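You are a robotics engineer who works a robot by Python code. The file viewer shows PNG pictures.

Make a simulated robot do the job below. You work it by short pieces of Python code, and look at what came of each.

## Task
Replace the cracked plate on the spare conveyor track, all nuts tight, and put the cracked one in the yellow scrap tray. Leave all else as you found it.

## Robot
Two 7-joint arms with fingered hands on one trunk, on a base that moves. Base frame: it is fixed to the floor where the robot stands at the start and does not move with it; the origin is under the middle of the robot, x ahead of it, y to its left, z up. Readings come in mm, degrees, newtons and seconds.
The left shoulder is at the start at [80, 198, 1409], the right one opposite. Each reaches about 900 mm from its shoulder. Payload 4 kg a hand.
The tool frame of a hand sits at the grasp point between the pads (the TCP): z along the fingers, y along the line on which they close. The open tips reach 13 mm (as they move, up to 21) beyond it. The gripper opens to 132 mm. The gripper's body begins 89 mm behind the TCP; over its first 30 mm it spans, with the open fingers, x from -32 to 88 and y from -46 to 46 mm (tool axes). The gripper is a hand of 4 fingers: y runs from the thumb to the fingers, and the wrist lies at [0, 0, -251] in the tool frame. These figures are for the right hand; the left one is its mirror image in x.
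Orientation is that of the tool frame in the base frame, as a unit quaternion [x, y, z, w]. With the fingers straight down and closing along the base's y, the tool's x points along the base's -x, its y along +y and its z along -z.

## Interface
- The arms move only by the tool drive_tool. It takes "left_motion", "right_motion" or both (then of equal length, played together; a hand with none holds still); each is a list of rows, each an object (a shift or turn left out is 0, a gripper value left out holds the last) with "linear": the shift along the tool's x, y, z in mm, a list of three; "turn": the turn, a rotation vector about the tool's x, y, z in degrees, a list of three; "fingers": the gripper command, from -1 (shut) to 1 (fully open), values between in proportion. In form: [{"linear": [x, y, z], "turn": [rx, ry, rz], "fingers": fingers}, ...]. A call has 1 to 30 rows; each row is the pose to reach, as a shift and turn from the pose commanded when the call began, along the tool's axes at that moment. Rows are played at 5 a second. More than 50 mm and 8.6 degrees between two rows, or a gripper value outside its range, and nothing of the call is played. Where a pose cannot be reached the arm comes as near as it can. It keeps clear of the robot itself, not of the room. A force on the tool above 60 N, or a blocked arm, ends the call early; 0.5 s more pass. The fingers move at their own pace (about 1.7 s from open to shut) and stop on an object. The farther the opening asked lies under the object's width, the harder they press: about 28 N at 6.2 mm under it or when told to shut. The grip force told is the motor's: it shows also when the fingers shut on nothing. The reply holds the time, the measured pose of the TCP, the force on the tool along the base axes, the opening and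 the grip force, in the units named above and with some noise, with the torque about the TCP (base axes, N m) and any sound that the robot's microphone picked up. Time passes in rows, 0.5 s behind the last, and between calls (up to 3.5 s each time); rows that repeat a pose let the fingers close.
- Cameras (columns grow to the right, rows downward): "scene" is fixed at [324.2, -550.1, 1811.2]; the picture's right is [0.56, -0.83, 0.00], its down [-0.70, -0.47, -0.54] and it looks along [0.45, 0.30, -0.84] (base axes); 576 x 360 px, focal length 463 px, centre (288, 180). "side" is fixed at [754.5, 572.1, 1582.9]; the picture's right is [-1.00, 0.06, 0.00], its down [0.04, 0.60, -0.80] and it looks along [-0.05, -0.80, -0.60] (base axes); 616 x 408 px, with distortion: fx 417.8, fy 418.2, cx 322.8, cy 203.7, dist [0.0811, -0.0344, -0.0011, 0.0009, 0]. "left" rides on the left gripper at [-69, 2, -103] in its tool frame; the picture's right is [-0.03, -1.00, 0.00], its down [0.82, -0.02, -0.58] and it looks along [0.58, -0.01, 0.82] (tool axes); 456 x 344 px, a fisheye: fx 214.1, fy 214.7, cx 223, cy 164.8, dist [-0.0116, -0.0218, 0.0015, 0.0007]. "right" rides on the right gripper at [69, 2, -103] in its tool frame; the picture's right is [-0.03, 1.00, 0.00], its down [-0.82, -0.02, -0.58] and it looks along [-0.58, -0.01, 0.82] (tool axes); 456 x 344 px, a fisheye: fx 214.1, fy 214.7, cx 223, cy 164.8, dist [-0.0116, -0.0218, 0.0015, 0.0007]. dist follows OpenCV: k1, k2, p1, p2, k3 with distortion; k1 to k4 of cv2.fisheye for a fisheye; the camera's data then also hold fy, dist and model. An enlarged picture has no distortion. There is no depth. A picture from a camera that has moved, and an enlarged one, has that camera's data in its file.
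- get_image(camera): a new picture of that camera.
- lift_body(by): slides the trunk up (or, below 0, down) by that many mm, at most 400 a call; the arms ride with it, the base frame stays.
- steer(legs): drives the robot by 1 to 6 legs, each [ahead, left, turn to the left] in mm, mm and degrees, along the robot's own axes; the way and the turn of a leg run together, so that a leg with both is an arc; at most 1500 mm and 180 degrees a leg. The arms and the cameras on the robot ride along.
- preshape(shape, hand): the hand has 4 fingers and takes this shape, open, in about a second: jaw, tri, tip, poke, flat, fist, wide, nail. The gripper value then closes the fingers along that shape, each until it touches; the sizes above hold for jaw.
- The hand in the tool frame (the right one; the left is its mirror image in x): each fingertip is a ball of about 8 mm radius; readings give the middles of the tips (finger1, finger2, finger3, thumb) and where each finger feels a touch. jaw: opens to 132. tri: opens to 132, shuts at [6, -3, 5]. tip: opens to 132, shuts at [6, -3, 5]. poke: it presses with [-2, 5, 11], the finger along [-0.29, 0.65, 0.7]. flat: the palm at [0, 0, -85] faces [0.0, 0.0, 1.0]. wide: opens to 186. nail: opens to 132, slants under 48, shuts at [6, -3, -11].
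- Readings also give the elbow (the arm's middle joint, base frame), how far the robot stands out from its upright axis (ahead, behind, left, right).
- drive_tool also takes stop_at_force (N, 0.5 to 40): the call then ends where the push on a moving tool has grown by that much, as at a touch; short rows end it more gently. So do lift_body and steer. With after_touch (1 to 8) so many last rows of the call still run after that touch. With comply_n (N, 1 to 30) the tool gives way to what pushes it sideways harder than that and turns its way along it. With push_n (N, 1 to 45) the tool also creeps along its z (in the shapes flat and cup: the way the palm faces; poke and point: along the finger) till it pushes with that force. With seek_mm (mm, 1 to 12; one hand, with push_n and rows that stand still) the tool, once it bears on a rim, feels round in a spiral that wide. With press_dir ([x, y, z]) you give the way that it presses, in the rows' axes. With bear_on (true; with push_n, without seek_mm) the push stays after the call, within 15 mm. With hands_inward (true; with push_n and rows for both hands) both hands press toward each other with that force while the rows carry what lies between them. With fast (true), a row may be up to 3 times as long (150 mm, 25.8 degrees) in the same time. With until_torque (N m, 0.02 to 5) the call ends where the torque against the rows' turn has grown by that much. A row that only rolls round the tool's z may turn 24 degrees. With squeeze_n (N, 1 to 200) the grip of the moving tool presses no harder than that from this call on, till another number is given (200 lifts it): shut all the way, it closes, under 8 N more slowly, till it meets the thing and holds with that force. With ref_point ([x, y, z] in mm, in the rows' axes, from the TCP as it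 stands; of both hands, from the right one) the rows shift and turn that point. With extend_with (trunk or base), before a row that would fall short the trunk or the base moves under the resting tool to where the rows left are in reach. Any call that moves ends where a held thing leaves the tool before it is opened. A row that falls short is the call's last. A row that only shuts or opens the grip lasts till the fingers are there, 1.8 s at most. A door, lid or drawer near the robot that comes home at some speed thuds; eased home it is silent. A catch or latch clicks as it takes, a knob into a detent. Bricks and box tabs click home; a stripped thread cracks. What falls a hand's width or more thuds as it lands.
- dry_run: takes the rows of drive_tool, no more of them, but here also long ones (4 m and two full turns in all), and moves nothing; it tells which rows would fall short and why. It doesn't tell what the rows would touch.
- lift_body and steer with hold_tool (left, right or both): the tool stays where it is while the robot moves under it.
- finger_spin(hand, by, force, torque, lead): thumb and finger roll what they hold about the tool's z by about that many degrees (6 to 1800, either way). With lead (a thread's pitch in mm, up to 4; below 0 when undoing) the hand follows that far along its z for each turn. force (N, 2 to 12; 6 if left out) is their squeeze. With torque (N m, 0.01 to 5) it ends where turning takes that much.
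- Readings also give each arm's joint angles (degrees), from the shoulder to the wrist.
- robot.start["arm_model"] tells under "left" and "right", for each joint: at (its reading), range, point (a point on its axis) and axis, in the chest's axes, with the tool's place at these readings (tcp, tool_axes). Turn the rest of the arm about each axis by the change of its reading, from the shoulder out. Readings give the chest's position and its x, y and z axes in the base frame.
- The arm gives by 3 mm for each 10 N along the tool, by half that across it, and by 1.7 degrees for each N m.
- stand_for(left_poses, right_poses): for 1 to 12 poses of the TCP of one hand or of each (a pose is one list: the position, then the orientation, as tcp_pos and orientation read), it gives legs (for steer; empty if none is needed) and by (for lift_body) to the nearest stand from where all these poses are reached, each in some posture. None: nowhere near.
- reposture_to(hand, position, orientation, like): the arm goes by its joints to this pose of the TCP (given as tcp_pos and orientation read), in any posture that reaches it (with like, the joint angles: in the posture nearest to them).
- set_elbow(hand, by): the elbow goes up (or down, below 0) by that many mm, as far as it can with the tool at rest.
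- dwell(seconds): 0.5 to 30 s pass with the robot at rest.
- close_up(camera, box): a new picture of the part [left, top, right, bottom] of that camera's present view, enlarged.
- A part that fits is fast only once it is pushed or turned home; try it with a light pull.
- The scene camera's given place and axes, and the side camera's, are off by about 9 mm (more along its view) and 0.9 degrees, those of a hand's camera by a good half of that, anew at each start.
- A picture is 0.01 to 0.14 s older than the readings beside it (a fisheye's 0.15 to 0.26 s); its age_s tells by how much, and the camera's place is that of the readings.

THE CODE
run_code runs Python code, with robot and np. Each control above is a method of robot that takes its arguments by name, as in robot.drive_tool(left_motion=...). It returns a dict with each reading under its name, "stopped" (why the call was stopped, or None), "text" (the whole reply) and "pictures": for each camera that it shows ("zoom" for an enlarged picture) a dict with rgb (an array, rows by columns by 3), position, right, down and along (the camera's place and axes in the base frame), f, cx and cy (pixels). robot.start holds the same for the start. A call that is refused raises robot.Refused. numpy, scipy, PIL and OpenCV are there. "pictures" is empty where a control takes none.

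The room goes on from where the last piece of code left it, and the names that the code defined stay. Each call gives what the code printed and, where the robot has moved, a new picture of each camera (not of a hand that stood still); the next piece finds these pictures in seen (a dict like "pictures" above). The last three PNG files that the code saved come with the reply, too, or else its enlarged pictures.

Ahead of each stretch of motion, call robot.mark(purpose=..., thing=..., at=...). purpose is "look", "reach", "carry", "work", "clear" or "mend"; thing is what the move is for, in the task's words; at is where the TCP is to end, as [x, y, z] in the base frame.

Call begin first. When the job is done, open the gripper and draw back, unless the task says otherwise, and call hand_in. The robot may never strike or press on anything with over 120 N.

Request:
begin()

```text
The code runs in /workdir/runs/start0.
t: 0.0
left_tcp_pos: [388.0, 32.1, 992.0]
left_orientation: [0.0, 1.0, 0.0, -0.001]
left_contact_force: [0.7, -0.6, -0.2]
left_ft_torque: [0.0, 0.0, 0.01]
left_finger_gap: 131.9
left_grasp_force: 0.1
left_shape: jaw
left_fingertips: [[-17.5, 74.2, 4.6], [17.6, 73.6, 5.1], [17.8, -73.9, 4.8], [-17.5, -74.1, 4.2]]
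left_joint angles: [-28.4, -24.7, 61.1, 79.8, 111.9, 157.3, -129.8]
left_elbow: [131.4, 170.7, 1144.0]
right_tcp_pos: [337.3, -311.3, 993.0]
right_orientation: [-0.001, 1.0, 0.0, 0.0]
right_contact_force: [0.9, 0.8, -0.1]
right_ft_torque: [-0.01, 0.01, 0.0]
right_finger_gap: 132.0
right_grasp_force: 0.2
right_shape: jaw
right_fingertips: [[18.1, 73.9, 4.8], [-18.2, 73.6, 5.4], [-18.1, -73.7, 5.2], [17.7, -73.4, 4.7]]
right_joint angles: [23.9, -40.3, 63.7, 93.1, 68.9, -158.2, -44.9]
right_elbow: [73.2, -191.7, 1138.8]
trunk travel left (down, up): [-818.0, 22.0]
robot x, y, heading: [1.7, -3.9, 0.1]
stands out: [482.0, 275.0, 308.0, 395.0]
chest position: [2.2, -1.4, 1408.2]
chest axes: [[1.0, 0.0, -0.0011], [0.0, 1.0, 0.0005], [0.0011, -0.0005, 1.0]]
at 0 s; pictures: scene, right, left, side
```

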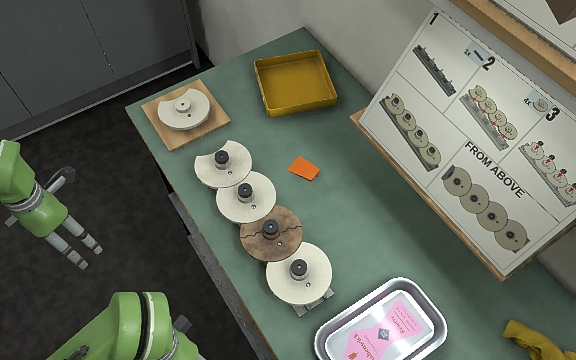

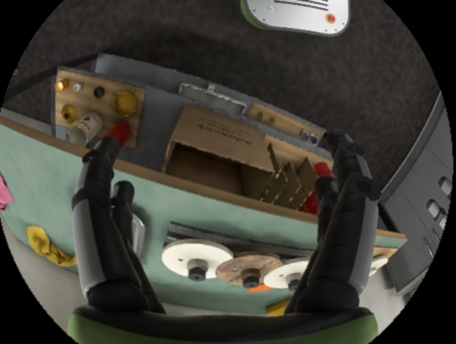

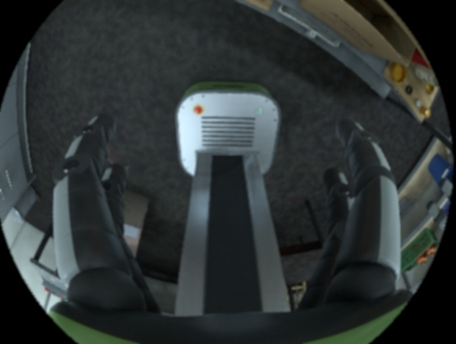

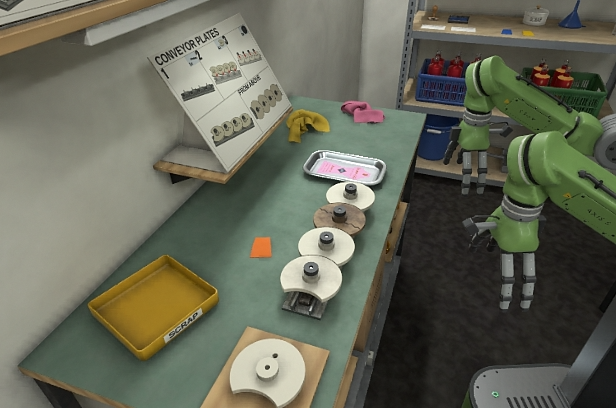

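```python
from PIL import Image
import cv2
def sv(p,name):
    Image.fromarray(p['rgb']).save(name)
print(robot.start.keys())
for k,v in robot.start['pictures'].items():
    print(k,{a:b for a,b in v.items() if a!='rgb'})
a=robot.close_up(camera='scene',box=[345,0,576,290]); sv(a['pictures']['zoom'],'a.png')
print(a['text']); print({a_:b for a_,b in a['pictures']['zoom'].items() if a_!='rgb'}, a['pictures']['zoom']['rgb'].shape)
a=robot.close_up(camera='scene',box=[180,130,350,330]); sv(a['pictures']['zoom'],'b.png')
a=robot.close_up(camera='side',box=[250,170,400,330]); sv(a['pictures']['zoom'],'c.png')
print(robot.start['arm_model'])
```

```text
dict_keys(['stopped', 'text', 't', 'left_tcp_pos', 'left_orientation', 'left_contact_force', 'left_ft_torque', 'left_finger_gap', 'left_grasp_force', 'left_shape', 'left_fingertips', 'left_joint angles', 'left_elbow', 'right_tcp_pos', 'right_orientation', 'right_contact_force', 'right_ft_torque', 'right_finger_gap', 'right_grasp_force', 'right_shape', 'right_fingertips', 'right_joint angles', 'right_elbow', 'trunk travel left (down, up)', 'robot x, y, heading', 'stands out', 'chest position', 'chest axes', 'pictures', 'arm_model'])
scene {'position': array([ 324.2, -550.1, 1811.2]), 'right': array([ 0.5621, -0.8271,  0.    ]), 'down': array([-0.6965, -0.4734, -0.5393]), 'along': array([ 0.446 ,  0.3031, -0.8421]), 'f': 463.1, 'cx': 288.0, 'cy': 180.0, 'age_s': 0.085}
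right {'position': array([ 268.2, -309.4, 1094.9]), 'right': array([ 0.0258,  0.9997, -0.0018]), 'down': array([ 0.8161, -0.0201,  0.5775]), 'along': array([ 0.5772, -0.0164, -0.8164]), 'f': 214.1, 'cx': 223.0, 'cy': 164.8, 'fy': 214.7, 'dist': array([-0.0116, -0.0218,  0.0015,  0.0007]), 'model': 'fisheye', 'age_s': 0.211}
left {'position': array([ 457.7,   34.5, 1095.5]), 'right': array([ 0.0258, -0.9997, -0.0023]), 'down': array([-0.8154, -0.0224,  0.5785]), 'along': array([-0.5784, -0.0131, -0.8156]), 'f': 214.1, 'cx': 223.0, 'cy': 164.8, 'fy': 214.7, 'dist': array([-0.0116, -0.0218,  0.0015,  0.0007]), 'model': 'fisheye', 'age_s': 0.203}
side {'position': array([ 754.5,  572.1, 1582.9]), 'right': array([-0.998 ,  0.0625,  0.    ]), 'down': array([ 0.0376,  0.6005, -0.7987]), 'along': array([-0.05  , -0.7972, -0.6017]), 'f': 417.8, 'cx': 322.8, 'cy': 203.7, 'fy': 418.2, 'dist': array([ 0.0811, -0.0344, -0.0011,  0.0009,  0.    ]), 'model': 'radial', 'age_s': 0.087}
1.24 times; it has an f, cx and cy of its own
{'position': array([ 324.2, -550.1, 1811.2]), 'right': array([ 0.5621, -0.8271,  0.    ]), 'down': array([-0.6965, -0.4734, -0.5393]), 'along': array([ 0.446 ,  0.3031, -0.8421]), 'f': 574.9, 'cx': 218.5, 'cy': 223.4, 'age_s': 0.085} (360, 576, 3)
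{'left': {'at': [-28.36, -24.73, 61.15, 79.8, 111.87, 157.3, -129.77], 'range': [[-107.0, 107.0], [-66.0, 124.0], [-26.0, 95.0], [2.0, 147.0], [-164.0, 164.0], [-164.0, 164.0], [-172.0, 172.0]], 'point': [[78.3, 198.3, 100.2], [78.5, 198.2, 0.1], [16.8, 231.5, -152.5], [130.2, 170.4, -266.1], [221.2, 121.2, -255.2], [384.9, 32.8, -163.3], [385.0, 32.8, -233.3]], 'axis': [[-0.0011, 0.0005, 1.0], [-0.475, -0.88, -0.0001], [-0.475, -0.88, -0.0001], [-0.475, -0.88, -0.0001], [-0.789, 0.4259, -0.4428], [-0.5546, 0.6658, 0.4991], [-0.0012, 0.0006, 1.0]], 'slides': [False, False, False, False, False, False, False], 'tcp': [385.2, 32.7, -414.7], 'tool_axes': [[-1.0, -0.0001, -0.0012], [-0.0001, 1.0, -0.0006], [0.0012, -0.0006, -1.0]]}, 'right': {'at': [23.89, -40.28, 63.7, 93.12, 68.94, -158.22, -44.95], 'range': [[-107.0, 107.0], [-66.0, 124.0], [-26.0, 95.0], [2.0, 147.0], [-164.0, 164.0], [-164.0, 164.0], [-172.0, 172.0]], 'point': [[78.3, -196.8, 100.4], [78.5, -196.8, 0.3], [-20.7, -152.9, -127.9], [70.7, -193.4, -267.6], [165.3, -235.3, -256.1], [334.9, -310.4, -163.1], [335.0, -310.5, -233.1]], 'axis': [[0.0011, -0.0005, -1.0], [-0.405, -0.9143, 0.0], [-0.405, -0.9143, 0.0], [-0.405, -0.9143, 0.0], [0.8175, -0.3621, 0.4479], [0.6137, -0.6122, -0.4985], [0.0016, -0.0012, -1.0]], 'slides': [False, False, False, False, False, False, False], 'tcp': [335.3, -310.7, -414.5], 'tool_axes': [[-1.0, -0.0001, -0.0016], [-0.0001, 1.0, -0.0012], [0.0016, -0.0012, -1.0]]}}
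at 0 s; pictures: a.png, b.png, c.png
```

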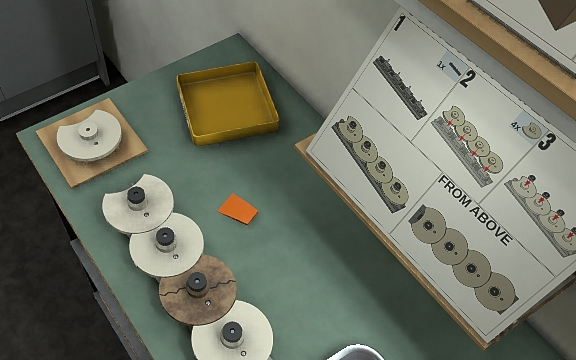

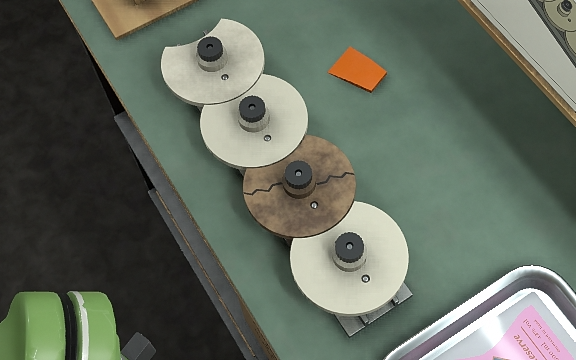

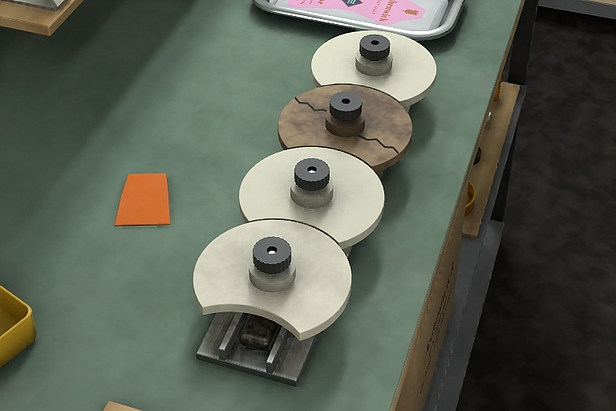

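```python
def cu(cam,box,name):
    a=robot.close_up(camera=cam,box=box); p=a['pictures']['zoom']; sv(p,name); return p
cu('scene',[410,10,510,130],'a.png')
cu('scene',[435,60,576,170],'b.png')
cu('scene',[430,140,560,270],'c.png')
```

```text
at 0 s; pictures: a.png, b.png, c.png
```

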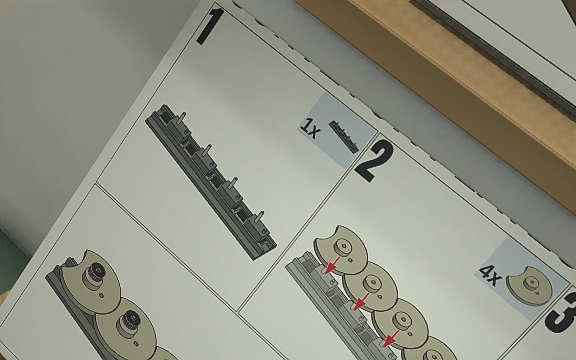

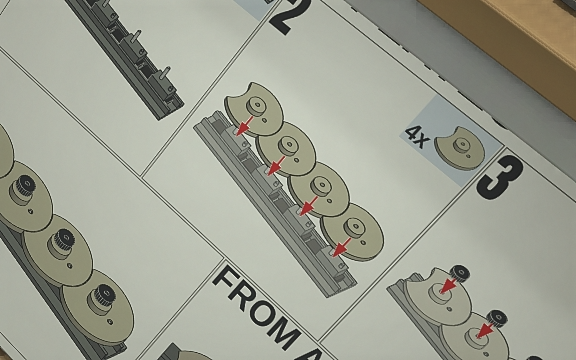

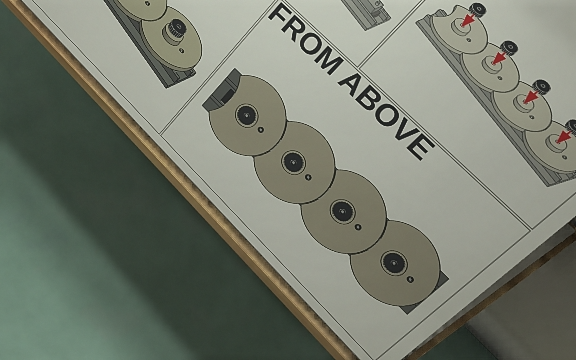

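```python
cu('scene',[135,75,235,145],'a.png')
cu('side',[215,325,335,408],'b.png')
cu('side',[270,240,370,325],'c.png')
```

```text
at 0 s; pictures: a.png, b.png, c.png
```

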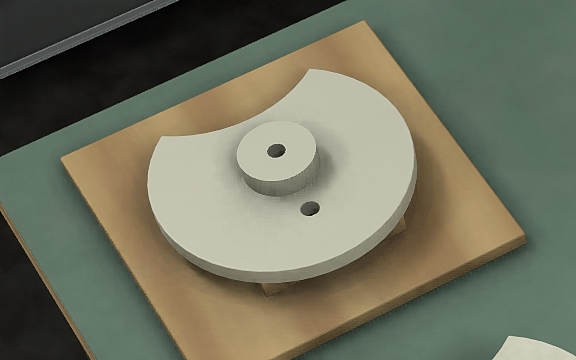

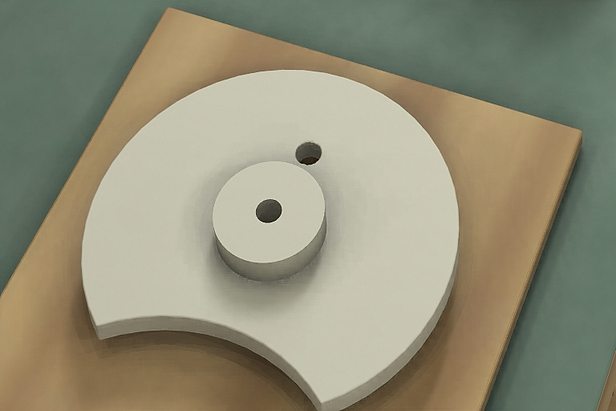

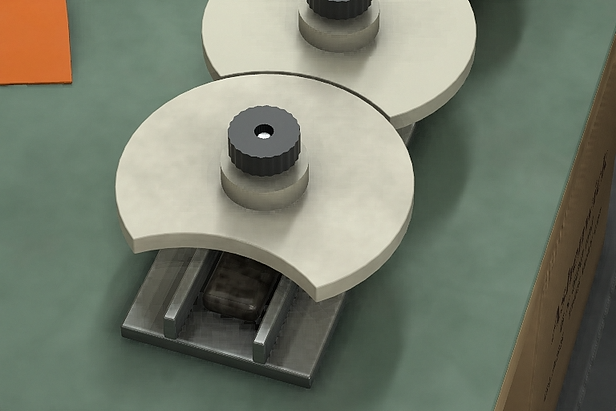

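```python
cu('side',[145,10,295,175],'a.png')
cu('side',[295,175,385,255],'b.png')
cu('scene',[225,195,345,320],'c.png')
```

```text
at 0 s; pictures: a.png, b.png, c.png
```

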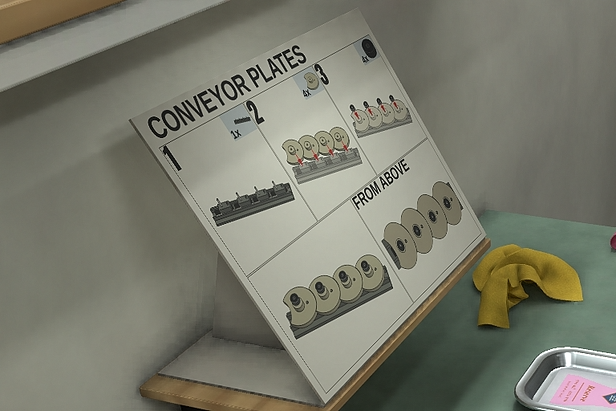

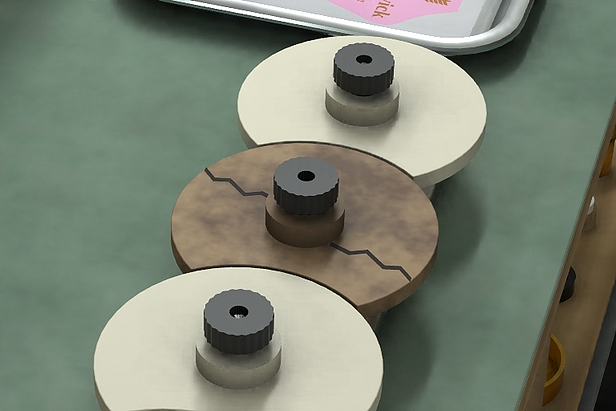

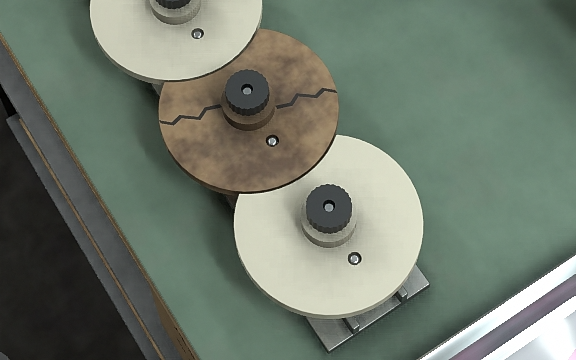

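```python
Z={}
def mont(ps,name,cols=2):
    ims=[p['rgb'] for p in ps]
    while len(ims)%cols: ims.append(np.zeros_like(ims[0]))
    rows=[np.hstack(ims[i:i+cols]) for i in range(0,len(ims),cols)]
    Image.fromarray(np.vstack(rows)).save(name)
def cz(cam,c,w):
    h=w*(360/576 if cam=='scene' else 408/616 if cam=='side' else 344/456)
    return robot.close_up(camera=cam,box=[c[0]-w/2,c[1]-h/2,c[0]+w/2,c[1]+h/2])['pictures']['zoom']
sc=[(222,160),(246,194),(270,230),(298,270)]
sd=[(311,272),(326,240),(340,215),(351,191)]
Zs=[cz('scene',c,96) for c in sc]; Zd=[cz('side',c,102) for c in sd]
mont(Zs,'a.png'); mont(Zd,'b.png')
for p in Zs+Zd: print(p['f'],p['cx'],p['cy'],p['rgb'].shape,p['position'],p['along'])
```

```text
2778.8 684.0 300.0 (360, 576, 3) [ 324.2 -550.1 1811.2] [ 0.446   0.3031 -0.8421]
2778.8 540.0 96.0 (360, 576, 3) [ 324.2 -550.1 1811.2] [ 0.446   0.3031 -0.8421]
2778.8 396.0 -120.0 (360, 576, 3) [ 324.2 -550.1 1811.2] [ 0.446   0.3031 -0.8421]
2778.8 228.0 -360.0 (360, 576, 3) [ 324.2 -550.1 1811.2] [ 0.446   0.3031 -0.8421]
2526.4 379.0 -206.1 (411, 616, 3) [ 754.5  572.1 1582.9] [-0.05   -0.7972 -0.6017]
2526.4 288.8 -13.6 (411, 616, 3) [ 754.5  572.1 1582.9] [-0.05   -0.7972 -0.6017]
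2528.5 204.3 137.1 (411, 616, 3) [ 754.5  572.1 1582.9] [-0.05   -0.7972 -0.6017]
2530.5 137.9 281.9 (411, 616, 3) [ 754.5  572.1 1582.9] [-0.05   -0.7972 -0.6017]
at 0 s; pictures: a.png, b.png
```

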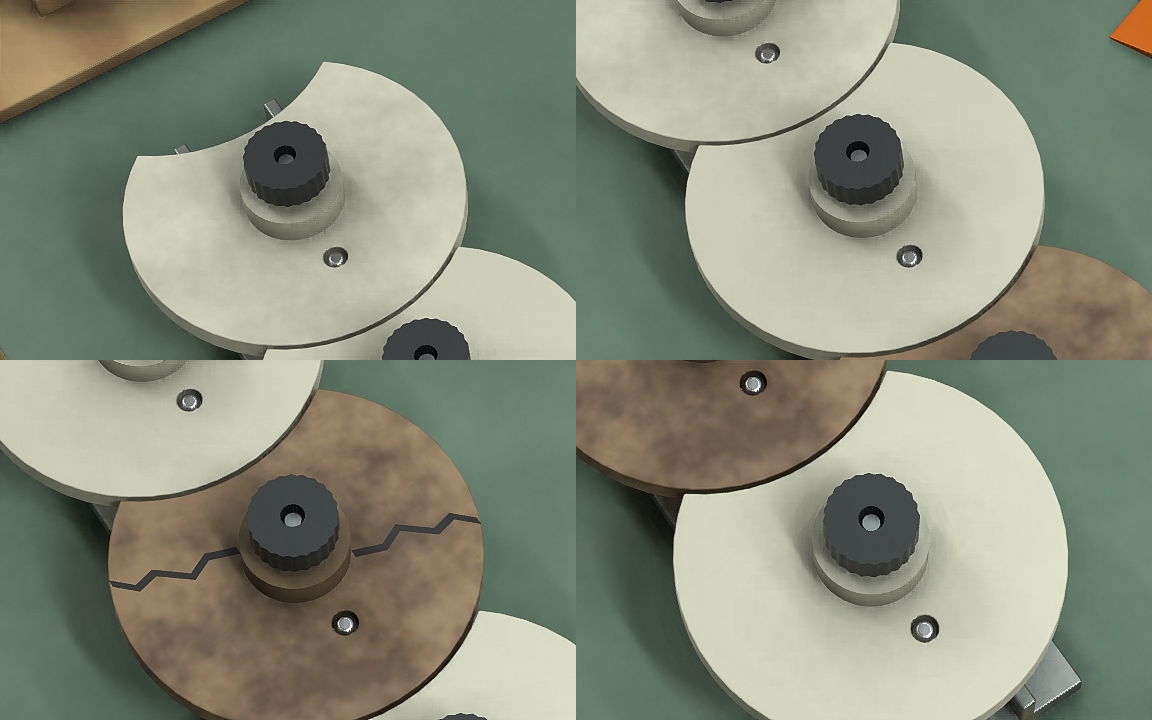

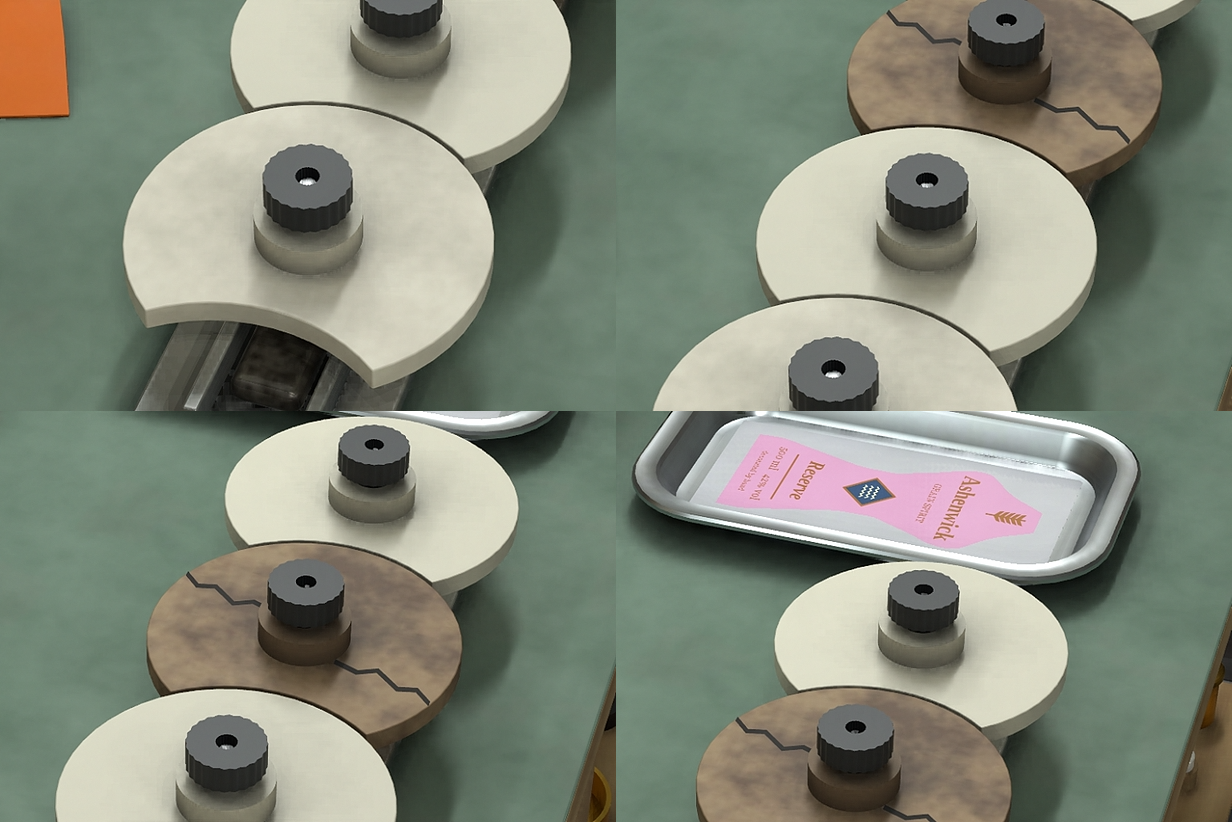

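```python
def ray(p,u,v):
    if p.get('model')=='fisheye':
        K=np.array([[p['f'],0,p['cx']],[0,p['fy'],p['cy']],[0,0,1]])
        x,y=cv2.fisheye.undistortPoints(np.array([[[u,v]]],float),K,np.array(p['dist'],float)).ravel()
    elif p.get('model')=='radial':
        K=np.array([[p['f'],0,p['cx']],[0,p['fy'],p['cy']],[0,0,1]])
        x,y=cv2.undistortPoints(np.array([[[u,v]]],float),K,np.array(p['dist'],float)).ravel()
    else:
        x=(u-p['cx'])/p['f']; y=(v-p['cy'])/p.get('fy',p['f'])
    d=x*p['right']+y*p['down']+p['along']
    return np.array(p['position'],float),d/np.linalg.norm(d)
def tri(*rs):
    A=np.zeros((3,3));b=np.zeros(3)
    for o,d in rs:
        M=np.eye(3)-np.outer(d,d);A+=M;b+=M@o
    X=np.linalg.solve(A,b)
    return X,[round(float(np.linalg.norm(np.cross(X-o,d))),1) for o,d in rs]
def onz(p,u,v,z):
    o,d=ray(p,u,v); return o+d*(z-o[2])/d[2]
def proj(p,X):
    X=np.atleast_2d(X)-p['position']
    c=np.stack([X@p['right'],X@p['down'],X@p['along']],1)
    if p.get('model')=='fisheye':
        K=np.array([[p['f'],0,p['cx']],[0,p['fy'],p['cy']],[0,0,1]])
        return cv2.fisheye.projectPoints(c[None].astype(float),np.zeros(3),np.zeros(3),K,np.array(p['dist'],float))[0][0]
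    if p.get('model')=='radial':
        K=np.array([[p['f'],0,p['cx']],[0,p['fy'],p['cy']],[0,0,1]])
        return cv2.projectPoints(c.astype(float),np.zeros(3),np.zeros(3),K,np.array(p['dist'],float))[0][:,0]
    return np.stack([c[:,0]/c[:,2]*p['f']+p['cx'],c[:,1]/c[:,2]*p.get('fy',p['f'])+p['cy']],1)
np.set_printoptions(precision=1,suppress=True)
ns=[(285,154),(858-576,151),(292,514-360),(871-576,516-360)]
nd=[(307.5,175),(927-616,179),(306,581-411),(923-616,590-411)]
N=[]
for i in range(4):
    X,e=tri(ray(Zs[i],*ns[i]),ray(Zd[i],*nd[i])); N.append(X); print(i,X,e)
print(np.diff(N,axis=0),np.linalg.norm(np.diff(N,axis=0),axis=1))
print('tipA',tri(ray(Zs[0],324,62),ray(Zd[0],146,311)))
print('tipB',tri(ray(Zs[0],137,156),ray(Zd[0],373,372)))
print('crack',tri(ray(Zs[2],481,521-360),ray(Zd[2],187,573-411)),tri(ray(Zs[2],110,584-360),ray(Zd[2],429,703-411)))
Ss=cz('scene',(184,112),96); Sd=cz('side',(268,370),110)
Ts=cz('scene',(295,82),130); Td=cz('side',(153,306),170)
mont([Ss,Ts],'a.png');mont([Sd,Td],'b.png')
```

```text
0 [747.8 -68.  935.4] [8.5, 8.5]
1 [ 706.8 -167.6  934.4] [7.9, 7.9]
2 [ 665.9 -266.9  934. ] [7.3, 7.3]
3 [ 625.3 -366.3  932.7] [6.8, 6.8]
[[-41.  -99.6  -1. ]
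 [-40.9 -99.2  -0.4]
 [-40.6 -99.4  -1.3]] [107.8 107.3 107.4]
tipA (array([807.1, -35.8, 905. ]), [9.2, 9.2])
tipB (array([728.7,  -2.6, 905.1]), [8.7, 8.7])
crack (array([ 713.7, -315.7,  903.6]), [7.8, 7.8]) (array([ 618.5, -219.3,  904.1]), [7.1, 7.1])
at 0 s; pictures: a.png, b.png
```

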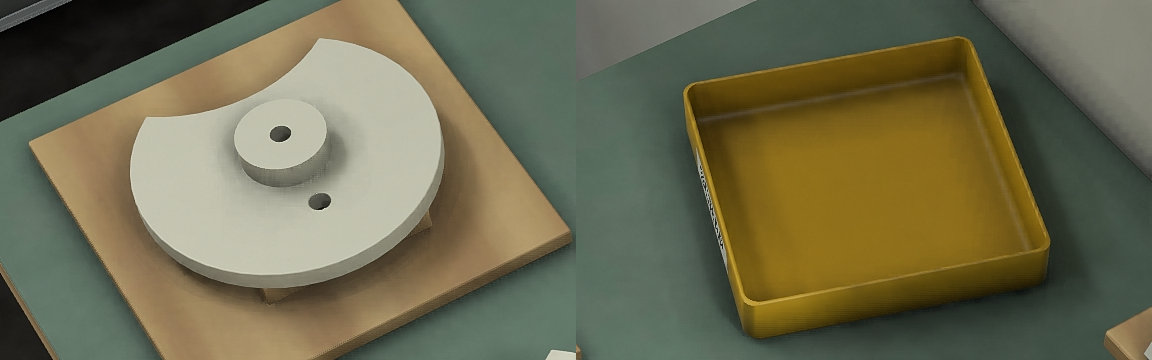

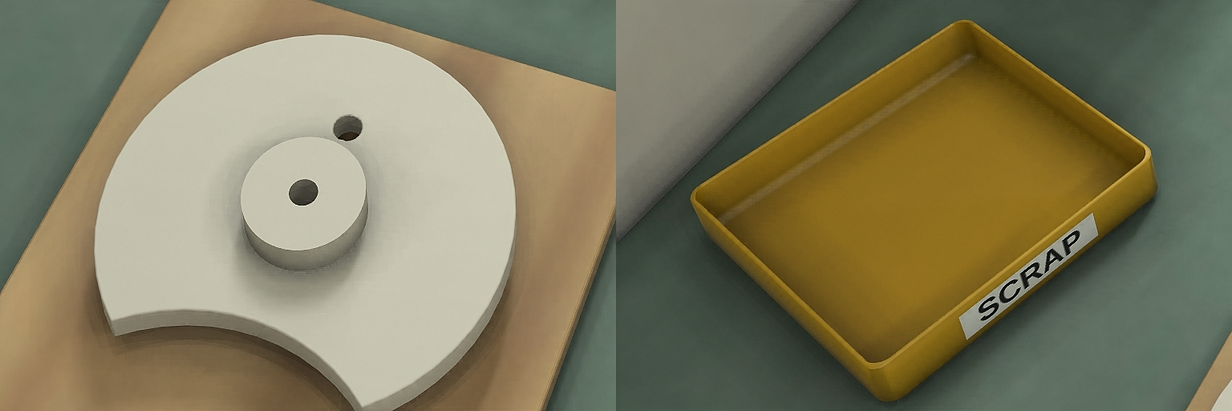

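```python
print('hub',tri(ray(Ss,280.5,134),ray(Sd,303,192)))
print('pin',tri(ray(Ss,319.5,201.5),ray(Sd,348,128)))
print('tA',tri(ray(Ss,320,38.5),ray(Sd,112,320)))
print('tB',tri(ray(Ss,146,118),ray(Sd,356,397)))
for a,b in [((963-576,39),(693-616,196)),((688-576,87),(879-616,367)),((749-576,303),(1150-616,153)),((1048-576,244),(962-616,21))]:
    print('tray',tri(ray(Ts,*a),ray(Td,*b)))
Hs=cz('scene',(75,240),96); Hd=cz('side',(517,285),102); Hd2=cz('side',(473,175),102); Hr=cz('right',(250,265),200)
mont([Hs],'a.png',1);mont([Hd,Hd2],'b.png');mont([Hr],'c.png',1)
from scipy.spatial.transform import Rotation as R
def tips(r,h):
    Rm=R.from_quat(r[h+'_orientation']).as_matrix()
    return np.array(r[h+'_fingertips'])@Rm.T+np.array(r[h+'_tcp_pos'])
print(tips(robot.start,'left'),proj(Hs,tips(robot.start,'left')),proj(Hd,tips(robot.start,'left')),proj(Hd2,tips(robot.start,'right')),proj(Hr,np.array(N)),sep='\n')
```

```text
hub (array([835.8, 137.6, 900.1]), [9.8, 9.8])
pin (array([823.1, 107.4, 887.8]), [9.7, 9.7])
tA (array([894.9, 169.4, 888. ]), [10.6, 10.6])
tB (array([816.9, 200.8, 889.9]), [8.5, 8.5])
tray (array([1211.1,  -41.1,  890.4]), [11.0, 11.0])
tray (array([1074.1,   80.1,  891.3]), [12.2, 12.2])
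tray (array([952.4, -55.3, 890.9]), [10.0, 10.0])
tray (array([1090.1, -177.3,  890.4]), [10.6, 10.6])
[[405.5 106.3 987.4]
 [370.4 105.7 986.9]
 [370.2 -41.8 987.2]
 [405.5 -42.  987.8]]
[[ 78.7  50.1]
 [ -5.  130. ]
 [303.5 369.4]
 [388.2 282. ]]
[[236.5 341.5]
 [352.3 334.8]
 [161.9 -11.3]
 [ 59.9  -8.3]]
[[359.5 310.7]
 [270.1 314.9]
 [159.6 122.8]
 [238.9 119.5]]
[[338.4 218.6]
 [269.4 205.5]
 [192.7 191.5]
 [106.2 174.9]]
at 0 s; pictures: a.png, b.png, c.png
```

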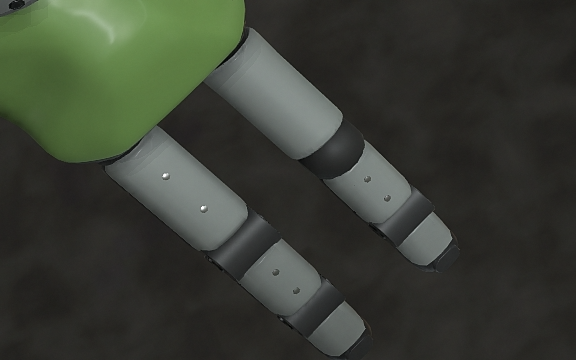

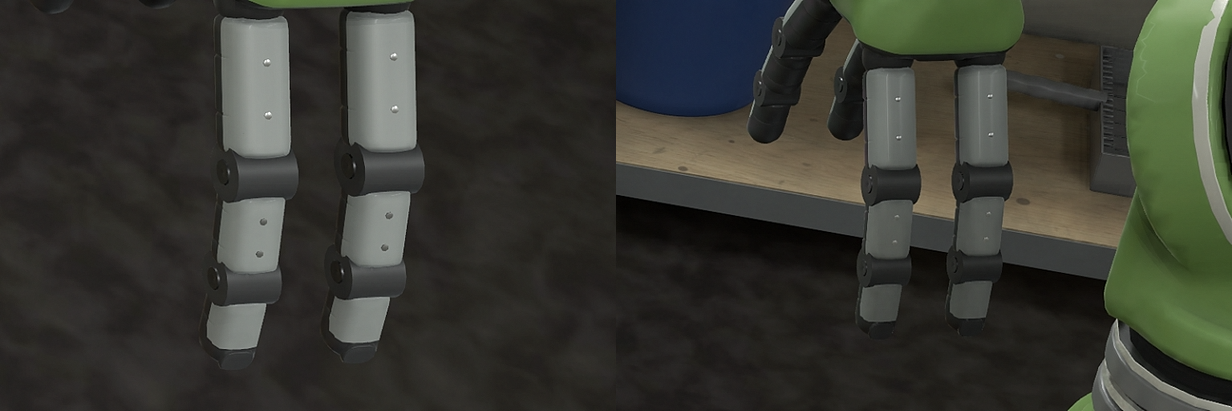

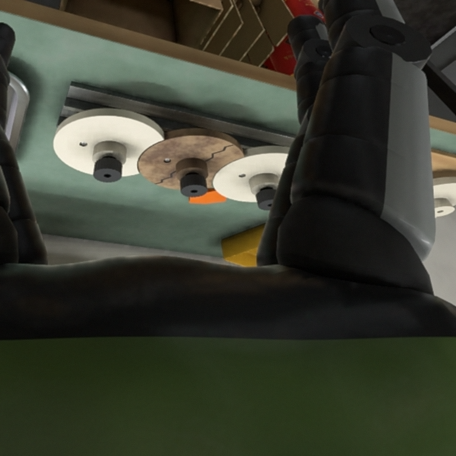

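```python
from scipy.optimize import least_squares
def adj(p,e):
    q=dict(p); Rm=R.from_rotvec(np.radians(e[3:6])).as_matrix()
    q['position']=np.array(p['position'])+e[:3]
    for k in('right','down','along'): q[k]=Rm@np.array(p[k])
    return q
obs=[] # name, cam, pic, uv, sigma
for i in range(4):
    obs+= [(f'n{i}','scene',Zs[i],ns[i],1),(f'n{i}','side',Zd[i],nd[i],1)]
def add(n,ps,a,pd,b,s=1.2): obs.extend([(n,'scene',ps,a,s),(n,'side',pd,b,s)])
add('t0A',Zs[0],(324,62),Zd[0],(146,311));add('t0B',Zs[0],(137,156),Zd[0],(373,372))
add('cA',Zs[2],(481,161),Zd[2],(187,162),2);add('cB',Zs[2],(110,224),Zd[2],(429,292),2)
add('sh',Ss,(280.5,134),Sd,(303,192));add('sp',Ss,(319.5,201.5),Sd,(348,128));add('sA',Ss,(320,38.5),Sd,(112,320));add('sB',Ss,(146,118),Sd,(356,397),3)
for j,(a,b) in enumerate([((963-576,39),(693-616,196)),((688-576,87),(879-616,367)),((749-576,303),(1150-616,153)),((1048-576,244),(962-616,21))]): add(f'tr{j}',Ts,a,Td,b,3)
for n,uv in [('n3',(108,175.5)),('n2',(194,191)),('n1',(270.5,203))]: obs.append((n,'right',Hr,uv,1.5))
tl=tips(robot.start,'left');tr_=tips(robot.start,'right')
known=[('scene',Hs,tl[3],(440,254),5),('scene',Hs,tl[2],(350,340),5),('side',Hd,tl[0],(231,350),5),('side',Hd,tl[1],(354,345),5),('side',Hd2,tr_[0],(351,319),5),('side',Hd2,tr_[1],(260,321),5)]
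names=sorted({o[0] for o in obs}); cams=['scene','side','right']
X0=np.array([tri(*[ray(o[2],*o[3]) for o in obs if o[0]==n])[0] for n in names])
def res(x):
    E={c:x[6*i:6*i+6] for i,c in enumerate(cams)}; P=dict(zip(names,x[18:].reshape(-1,3)))
    r=[]
    for n,c,p,uv,s in obs: r+=list((proj(adj(p,E[c]),P[n])[0]-uv)/s)
    for c,p,X,uv,s in known: r+=list((proj(adj(p,E[c]),X)[0]-uv)/s)
    for c in cams:
        k=0.55 if c=='right' else 1
        r+=list(E[c][:3]/(6*k))+list(E[c][3:]/(0.55*k))
    r+=[(P[f'tr{j}'][2]-P['tr0'][2])/1.5 for j in (1,2,3)]+[(P['t0A'][2]-P[k][2])/0.7 for k in('t0B','cA','cB')]+[(P['sA'][2]-P[k][2])/0.7 for k in('sB','sp')]
    return np.array(r)
s=least_squares(res,np.r_[np.zeros(18),X0.ravel()])
E={c:s.x[6*i:6*i+6] for i,c in enumerate(cams)}; P=dict(zip(names,s.x[18:].reshape(-1,3)))
np.set_printoptions(precision=2)
print(E,s.cost)
for n in names: print(n,P[n])
cov=np.linalg.inv(s.jac.T@s.jac); i=18+3*names.index('n2'); print(np.sqrt(np.diag(cov))[i:i+3])
```

```text
{'scene': array([-1.46,  4.68, -0.45,  0.04,  0.76,  0.23]), 'side': array([-1.4 , -2.49,  0.67, -0.18, -0.19, -0.32]), 'right': array([-2.2 ,  0.33,  1.07,  0.15, -0.07,  0.04])} 9.29765966055462
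cA [ 702.95 -313.04  908.04]
cB [ 608.47 -217.64  907.98]
n0 [737.35 -67.15 938.4 ]
n1 [ 696.47 -166.22  937.85]
n2 [ 655.65 -264.73  938.07]
n3 [ 615.23 -363.35  937.34]
sA [883.59 169.03 890.31]
sB [807.02 199.7  890.63]
sh [825.02 137.28 902.26]
sp [812.31 107.23 890.17]
t0A [796.15 -35.04 907.98]
t0B [718.37  -2.25 907.82]
tr0 [1195.2   -39.43  894.85]
tr1 [1060.3    80.51  894.82]
tr2 [939.96 -54.01 894.73]
tr3 [1075.73 -174.7   894.92]
[1.52 1.71 1.77]
at 0 s; pictures: none, as the robot has not moved
```

```python
A=lambda p,c: adj(p,E[c])
zs=A(Zs[2],'scene'); zd=A(Zd[2],'side')
print('pins',[onz(A(Zs[i],'scene'),*uv,908) for i,uv in enumerate([(335.5,257),(909.5-576,256),(345,622-360),(924.5-576,629-360)])])
def circ(c,r,z,n=90):
    t=np.linspace(0,2*np.pi,n); return np.c_[c[0]+r*np.cos(t),c[1]+r*np.sin(t),np.full(n,z)]
def draw(p,curves,k=2,dots=True):
    im=cv2.resize(p['rgb'],None,fx=k,fy=k,interpolation=cv2.INTER_CUBIC)
    for C in curves:
        uv=proj(p,C)*k+(k-1)/2
        for a in uv:
            if np.all(np.abs(a)<1e4): cv2.circle(im,(int(round(a[0])),int(round(a[1]))),1,(255,0,0),-1)
    return im
c=P['n2']
cs=[circ(c,15,938,40),circ(c,15,926,40),circ(c,18,920,40),circ(c,18,908,40),circ(c,68,908)]
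Image.fromarray(draw(zs,cs)).save('a.png');Image.fromarray(draw(zd,cs)).save('b.png')
c=P['sh']
cs=[circ(c,18,902.3,40),circ(c,4.3,902.3,12),circ(c,18,890.3,40),circ(c,68,890.3),circ(c,68,882.3)]
Image.fromarray(draw(A(Sd,'side'),cs)).save('c.png')
Os=cz('scene',(304,168),96); Od=cz('side',(262,247),102)
```

```text
pins [array([724.81, -97.3 , 908.  ]), array([ 683.86, -196.4 ,  908.  ]), array([ 643.11, -295.18,  908.  ]), array([ 601.72, -394.4 ,  908.  ])]
at 0 s; pictures: a.png, b.png, c.png
```

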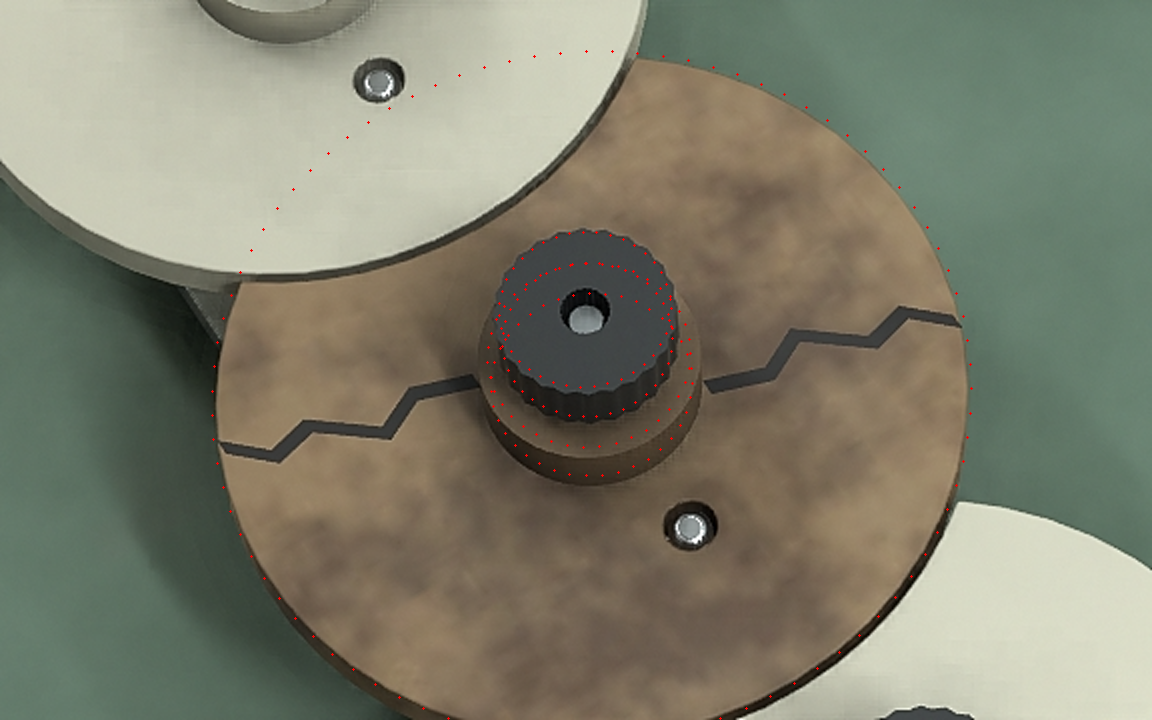

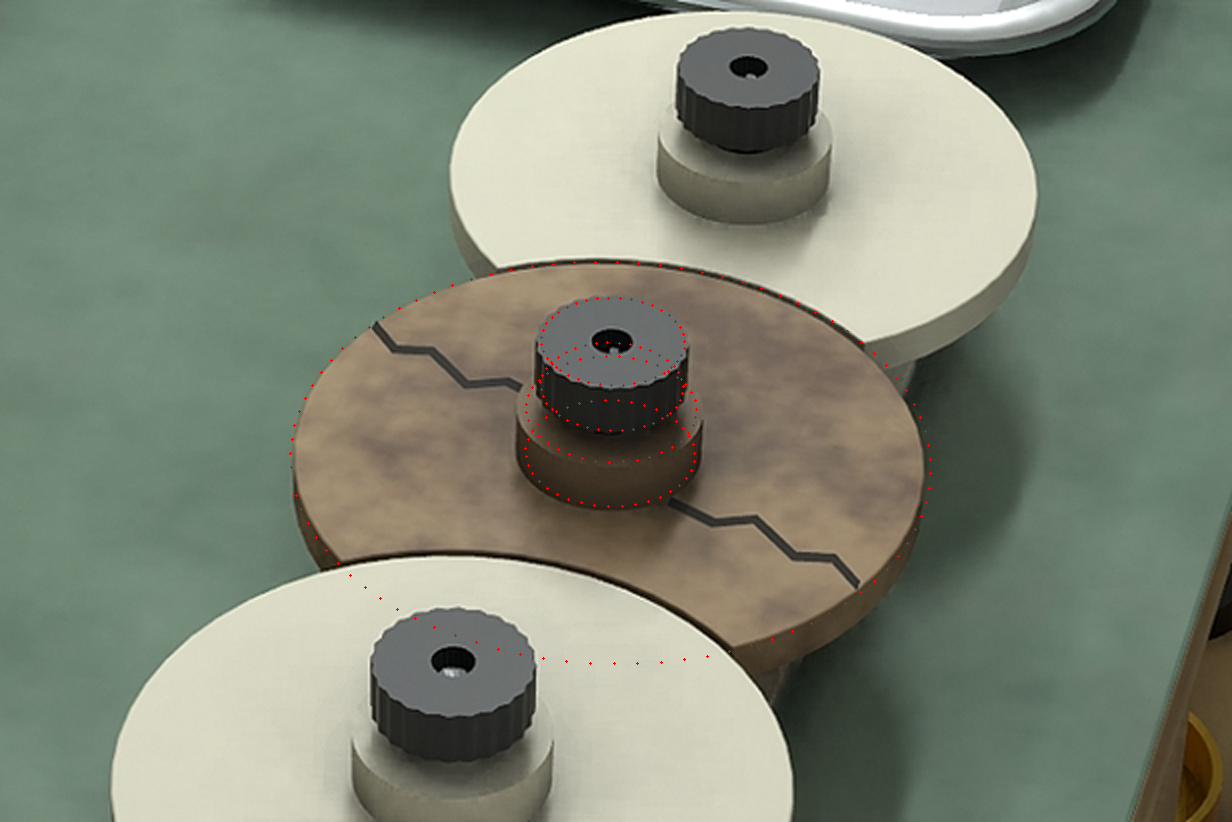

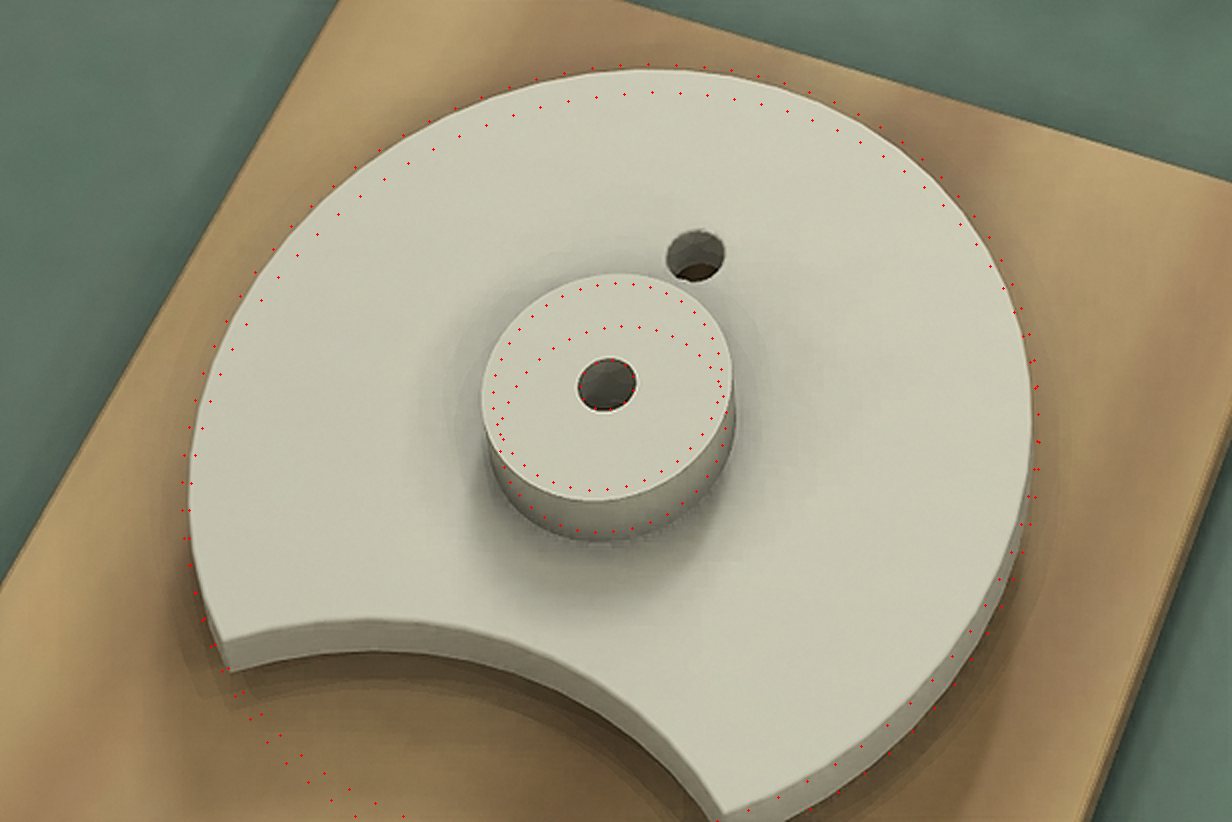

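```python
mont([Os],'a.png',1);mont([Od],'b.png',1)
pr=robot.get_image(camera='right')['pictures']['right']
Hr2=cz('right',(238,272),76); mont([Hr2],'c.png',1)
```

```text
at 0 s; pictures: a.png, b.png, c.png
```

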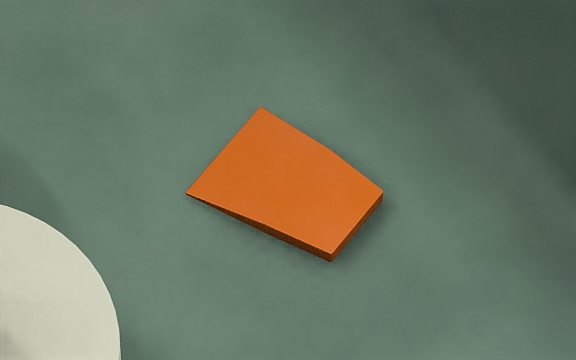

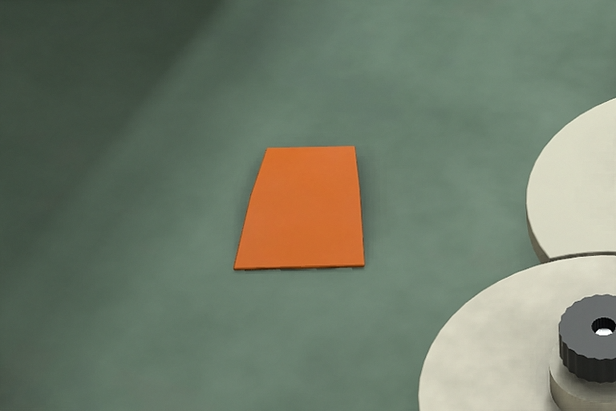

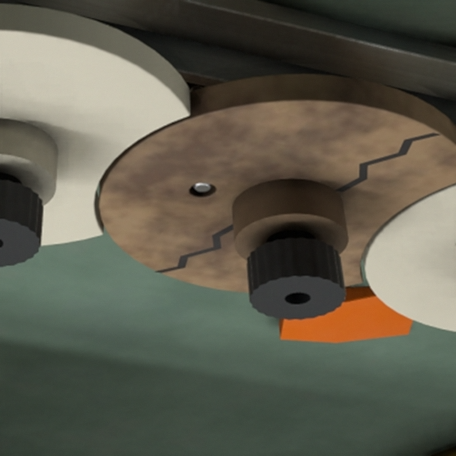

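```python
os_,od=A(Os,'scene'),A(Od,'side')
print(tri(ray(os_,261,107),ray(od,234,268)),tri(ray(os_,186,193),ray(od,364,266)),tri(ray(os_,332,254),ray(od,355,146.5)))
S0=A(robot.start['pictures']['scene'],'scene'); D0=A(robot.start['pictures']['side'],'side')
zt=857
for uv in [(125,106),(305,27),(200,246),(262,358)]: print('scene',uv,onz(S0,*uv,zt))
for uv in [(20,367),(426,113),(335,400),(385,240),(290,95)]: print('side',uv,onz(D0,*uv,zt))
print('steel tray',[onz(S0,*uv,880) for uv in [(313,337),(400,277),(447,330)]])
print('shelf',tri(ray(S0,350,117),ray(D0,154,166)),tri(ray(S0,358,122),ray(D0,226,172)),tri(ray(S0,503,281),ray(D0,293,105)))
def Q(yaw): # fingers down, tool y at base +y turned by yaw
    return (R.from_euler('z',yaw,degrees=True)*R.from_quat([0,1,0,0])).as_quat()
def pose(p,yaw): return list(map(float,p))+list(map(float,Q(yaw)))
for yaw in (-22,23,68,-67,-112,158):
    a=robot.stand_for(right_poses=[pose([655,-265,935],yaw),pose([655,-265,1000],yaw)])
    print(yaw,a['text'])
```

```text
(array([ 883.5 , -186.73,  860.93]), [0.1, 0.1]) (array([ 830.93, -184.86,  860.26]), [0.0, 0.0]) (array([ 836.38, -252.07,  866.21]), [0.1, 0.1])
scene (125, 106) [757.68 297.44 857.  ]
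scene (305, 27) [1295.29   67.43  857.  ]
scene (200, 246) [ 556.65 -137.39  857.  ]
scene (262, 358) [ 442.56 -392.21  857.  ]
side (20, 367) [1288.52   68.12  857.  ]
side (426, 113) [ 233.89 -975.37  857.  ]
side (335, 400) [707.47 179.83 857.  ]
side (385, 240) [ 539.3  -230.54  857.  ]
side (290, 95) [  779.23 -1205.52   857.  ]
steel tray [array([ 527.48, -455.25,  880.  ]), array([ 732.77, -539.34,  880.  ]), array([ 687.21, -665.5 ,  880.  ])]
shelf (array([1023.49, -273.62, 1031.28]), [74.2, 74.2]) (array([ 928.87, -306.67, 1033.22]), [2.6, 2.6]) (array([ 762.02, -691.96, 1032.71]), [2.2, 2.2])
-22 legs: [[75.0, 0.0, 0.0]]
by: -100.0
23 legs: [[75.0, 0.0, 0.0]]
by: -100.0
68 legs: [[75.0, 0.0, 0.0]]
by: -100.0
-67 legs: [[75.0, 0.0, 0.0]]
by: -100.0
-112 legs: [[75.0, 0.0, 0.0]]
by: -100.0
158 legs: [[75.0, 0.0, 0.0]]
by: -100.0
at 0 s; pictures: scene, side
```

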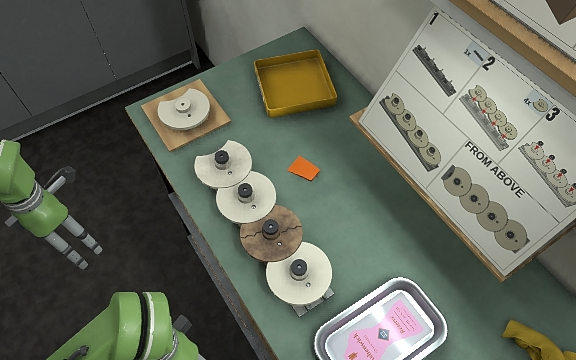

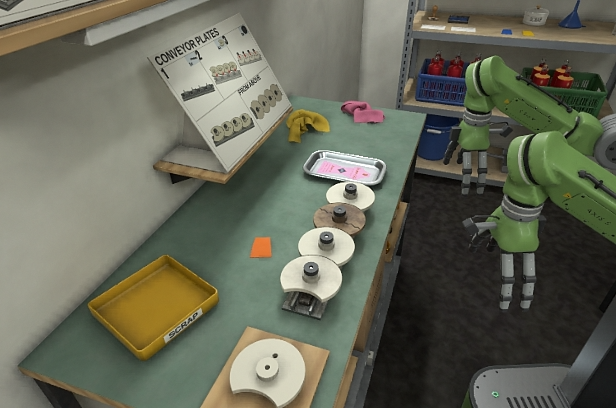

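```python
from scipy.ndimage import map_coordinates, gaussian_filter
def gray(p): return p['rgb'].astype(float).mean(2)
def edgepts(p,c,r,z,angs,w=1.5,sign=0,minc=4):
    g=gaussian_filter(gray(p),0.7); out=[]; rr=np.arange(-w,w+1e-6,0.05)+r
    for t in np.radians(angs):
        X=np.c_[c[0]+rr*np.cos(t),c[1]+rr*np.sin(t),np.full(len(rr),z)]
        uv=proj(p,X)
        if uv.min()<2 or uv[:,0].max()>g.shape[1]-3 or uv[:,1].max()>g.shape[0]-3: continue
        v=map_coordinates(g,[uv[:,1],uv[:,0]],order=3,prefilter=False)
        d=np.gradient(v); d=np.abs(d) if sign==0 else d*sign
        k=np.argmax(d)
        if 0<k<len(rr)-1 and d[k]*20>minc: out.append(X[k])
    return np.array(out)
def fitc(pts,r=None):
    def f(x): return np.hypot(pts[:,0]-x[0],pts[:,1]-x[1])-(x[2] if r is None else r)
    m=pts[:,:2].mean(0); x0=[m[0],m[1],np.linalg.norm(pts[:,:2]-m,axis=1).mean()]
    s=least_squares(f,x0,loss='soft_l1',f_scale=0.15); return s.x,np.median(np.abs(f(s.x))),len(pts)
for cam,ZZ in (('scene',Zs),('side',Zd)):
    for i in range(4):
        p=A(ZZ[i],cam); c=P[f'n{i}']
        h=fitc(edgepts(p,c,4.1,938,np.arange(0,360,6),1.3,+1))
        angs=np.r_[np.arange(-75,20,3),np.arange(115,210,3)]
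        pl=fitc(edgepts(p,c,67,908,angs,1.8,-1 if i!=2 else 0))
        print(cam,i,'hole',h[0],round(h[1],2),'plate',pl[0],round(pl[1],2),pl[2],'diff',h[0][:2]-pl[0][:2])
def ortho(p,c,z,half=25,s=0.125):
    g=np.arange(-half,half,s); Y,X=np.meshgrid(-g,-g)
    uv=proj(p,np.c_[c[0]+X.ravel(),c[1]+Y.ravel(),np.full(X.size,z)]).reshape(len(g),len(g),2).astype(np.float32)
    return cv2.remap(p['rgb'],uv[...,0],uv[...,1],cv2.INTER_CUBIC)
im=np.vstack([np.hstack([ortho(A(ZZ[i],cam),P[f'n{i}'],938,20) for i in range(4)]) for cam,ZZ in (('scene',Zs),('side',Zd))])
Image.fromarray((255*(im/255)**0.6).astype(np.uint8)).save('a.png')
```

```text
scene 0 hole [737.4  -66.83   4.29] 0.04 plate [737.38 -66.91  67.28] 0.05 64 diff [0.02 0.08]
scene 1 hole [ 696.37 -165.88    4.3 ] 0.03 plate [ 696.4  -165.92   67.25] 0.05 64 diff [-0.03  0.04]
scene 2 hole [ 655.38 -264.9     4.29] 0.04 plate [ 655.29 -264.93   67.06] 0.05 58 diff [0.09 0.03]
scene 3 hole [ 614.39 -363.92    4.31] 0.03 plate [ 614.46 -363.9    67.21] 0.05 55 diff [-0.07 -0.02]
side 0 hole [737.43 -67.22   4.32] 0.03 plate [737.65 -67.45  67.1 ] 0.15 64 diff [-0.23  0.23]
side 1 hole [ 696.69 -165.83    4.28] 0.01 plate [ 696.86 -166.11   67.1 ] 0.16 64 diff [-0.17  0.27]
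side 2 hole [ 655.85 -264.6     4.27] 0.03 plate [ 656.04 -264.87   66.97] 0.2 64 diff [-0.19  0.27]
side 3 hole [ 615.2  -363.1     4.24] 0.04 plate [ 615.49 -363.24   67.06] 0.25 64 diff [-0.29  0.14]
at 0 s; pictures: a.png
```

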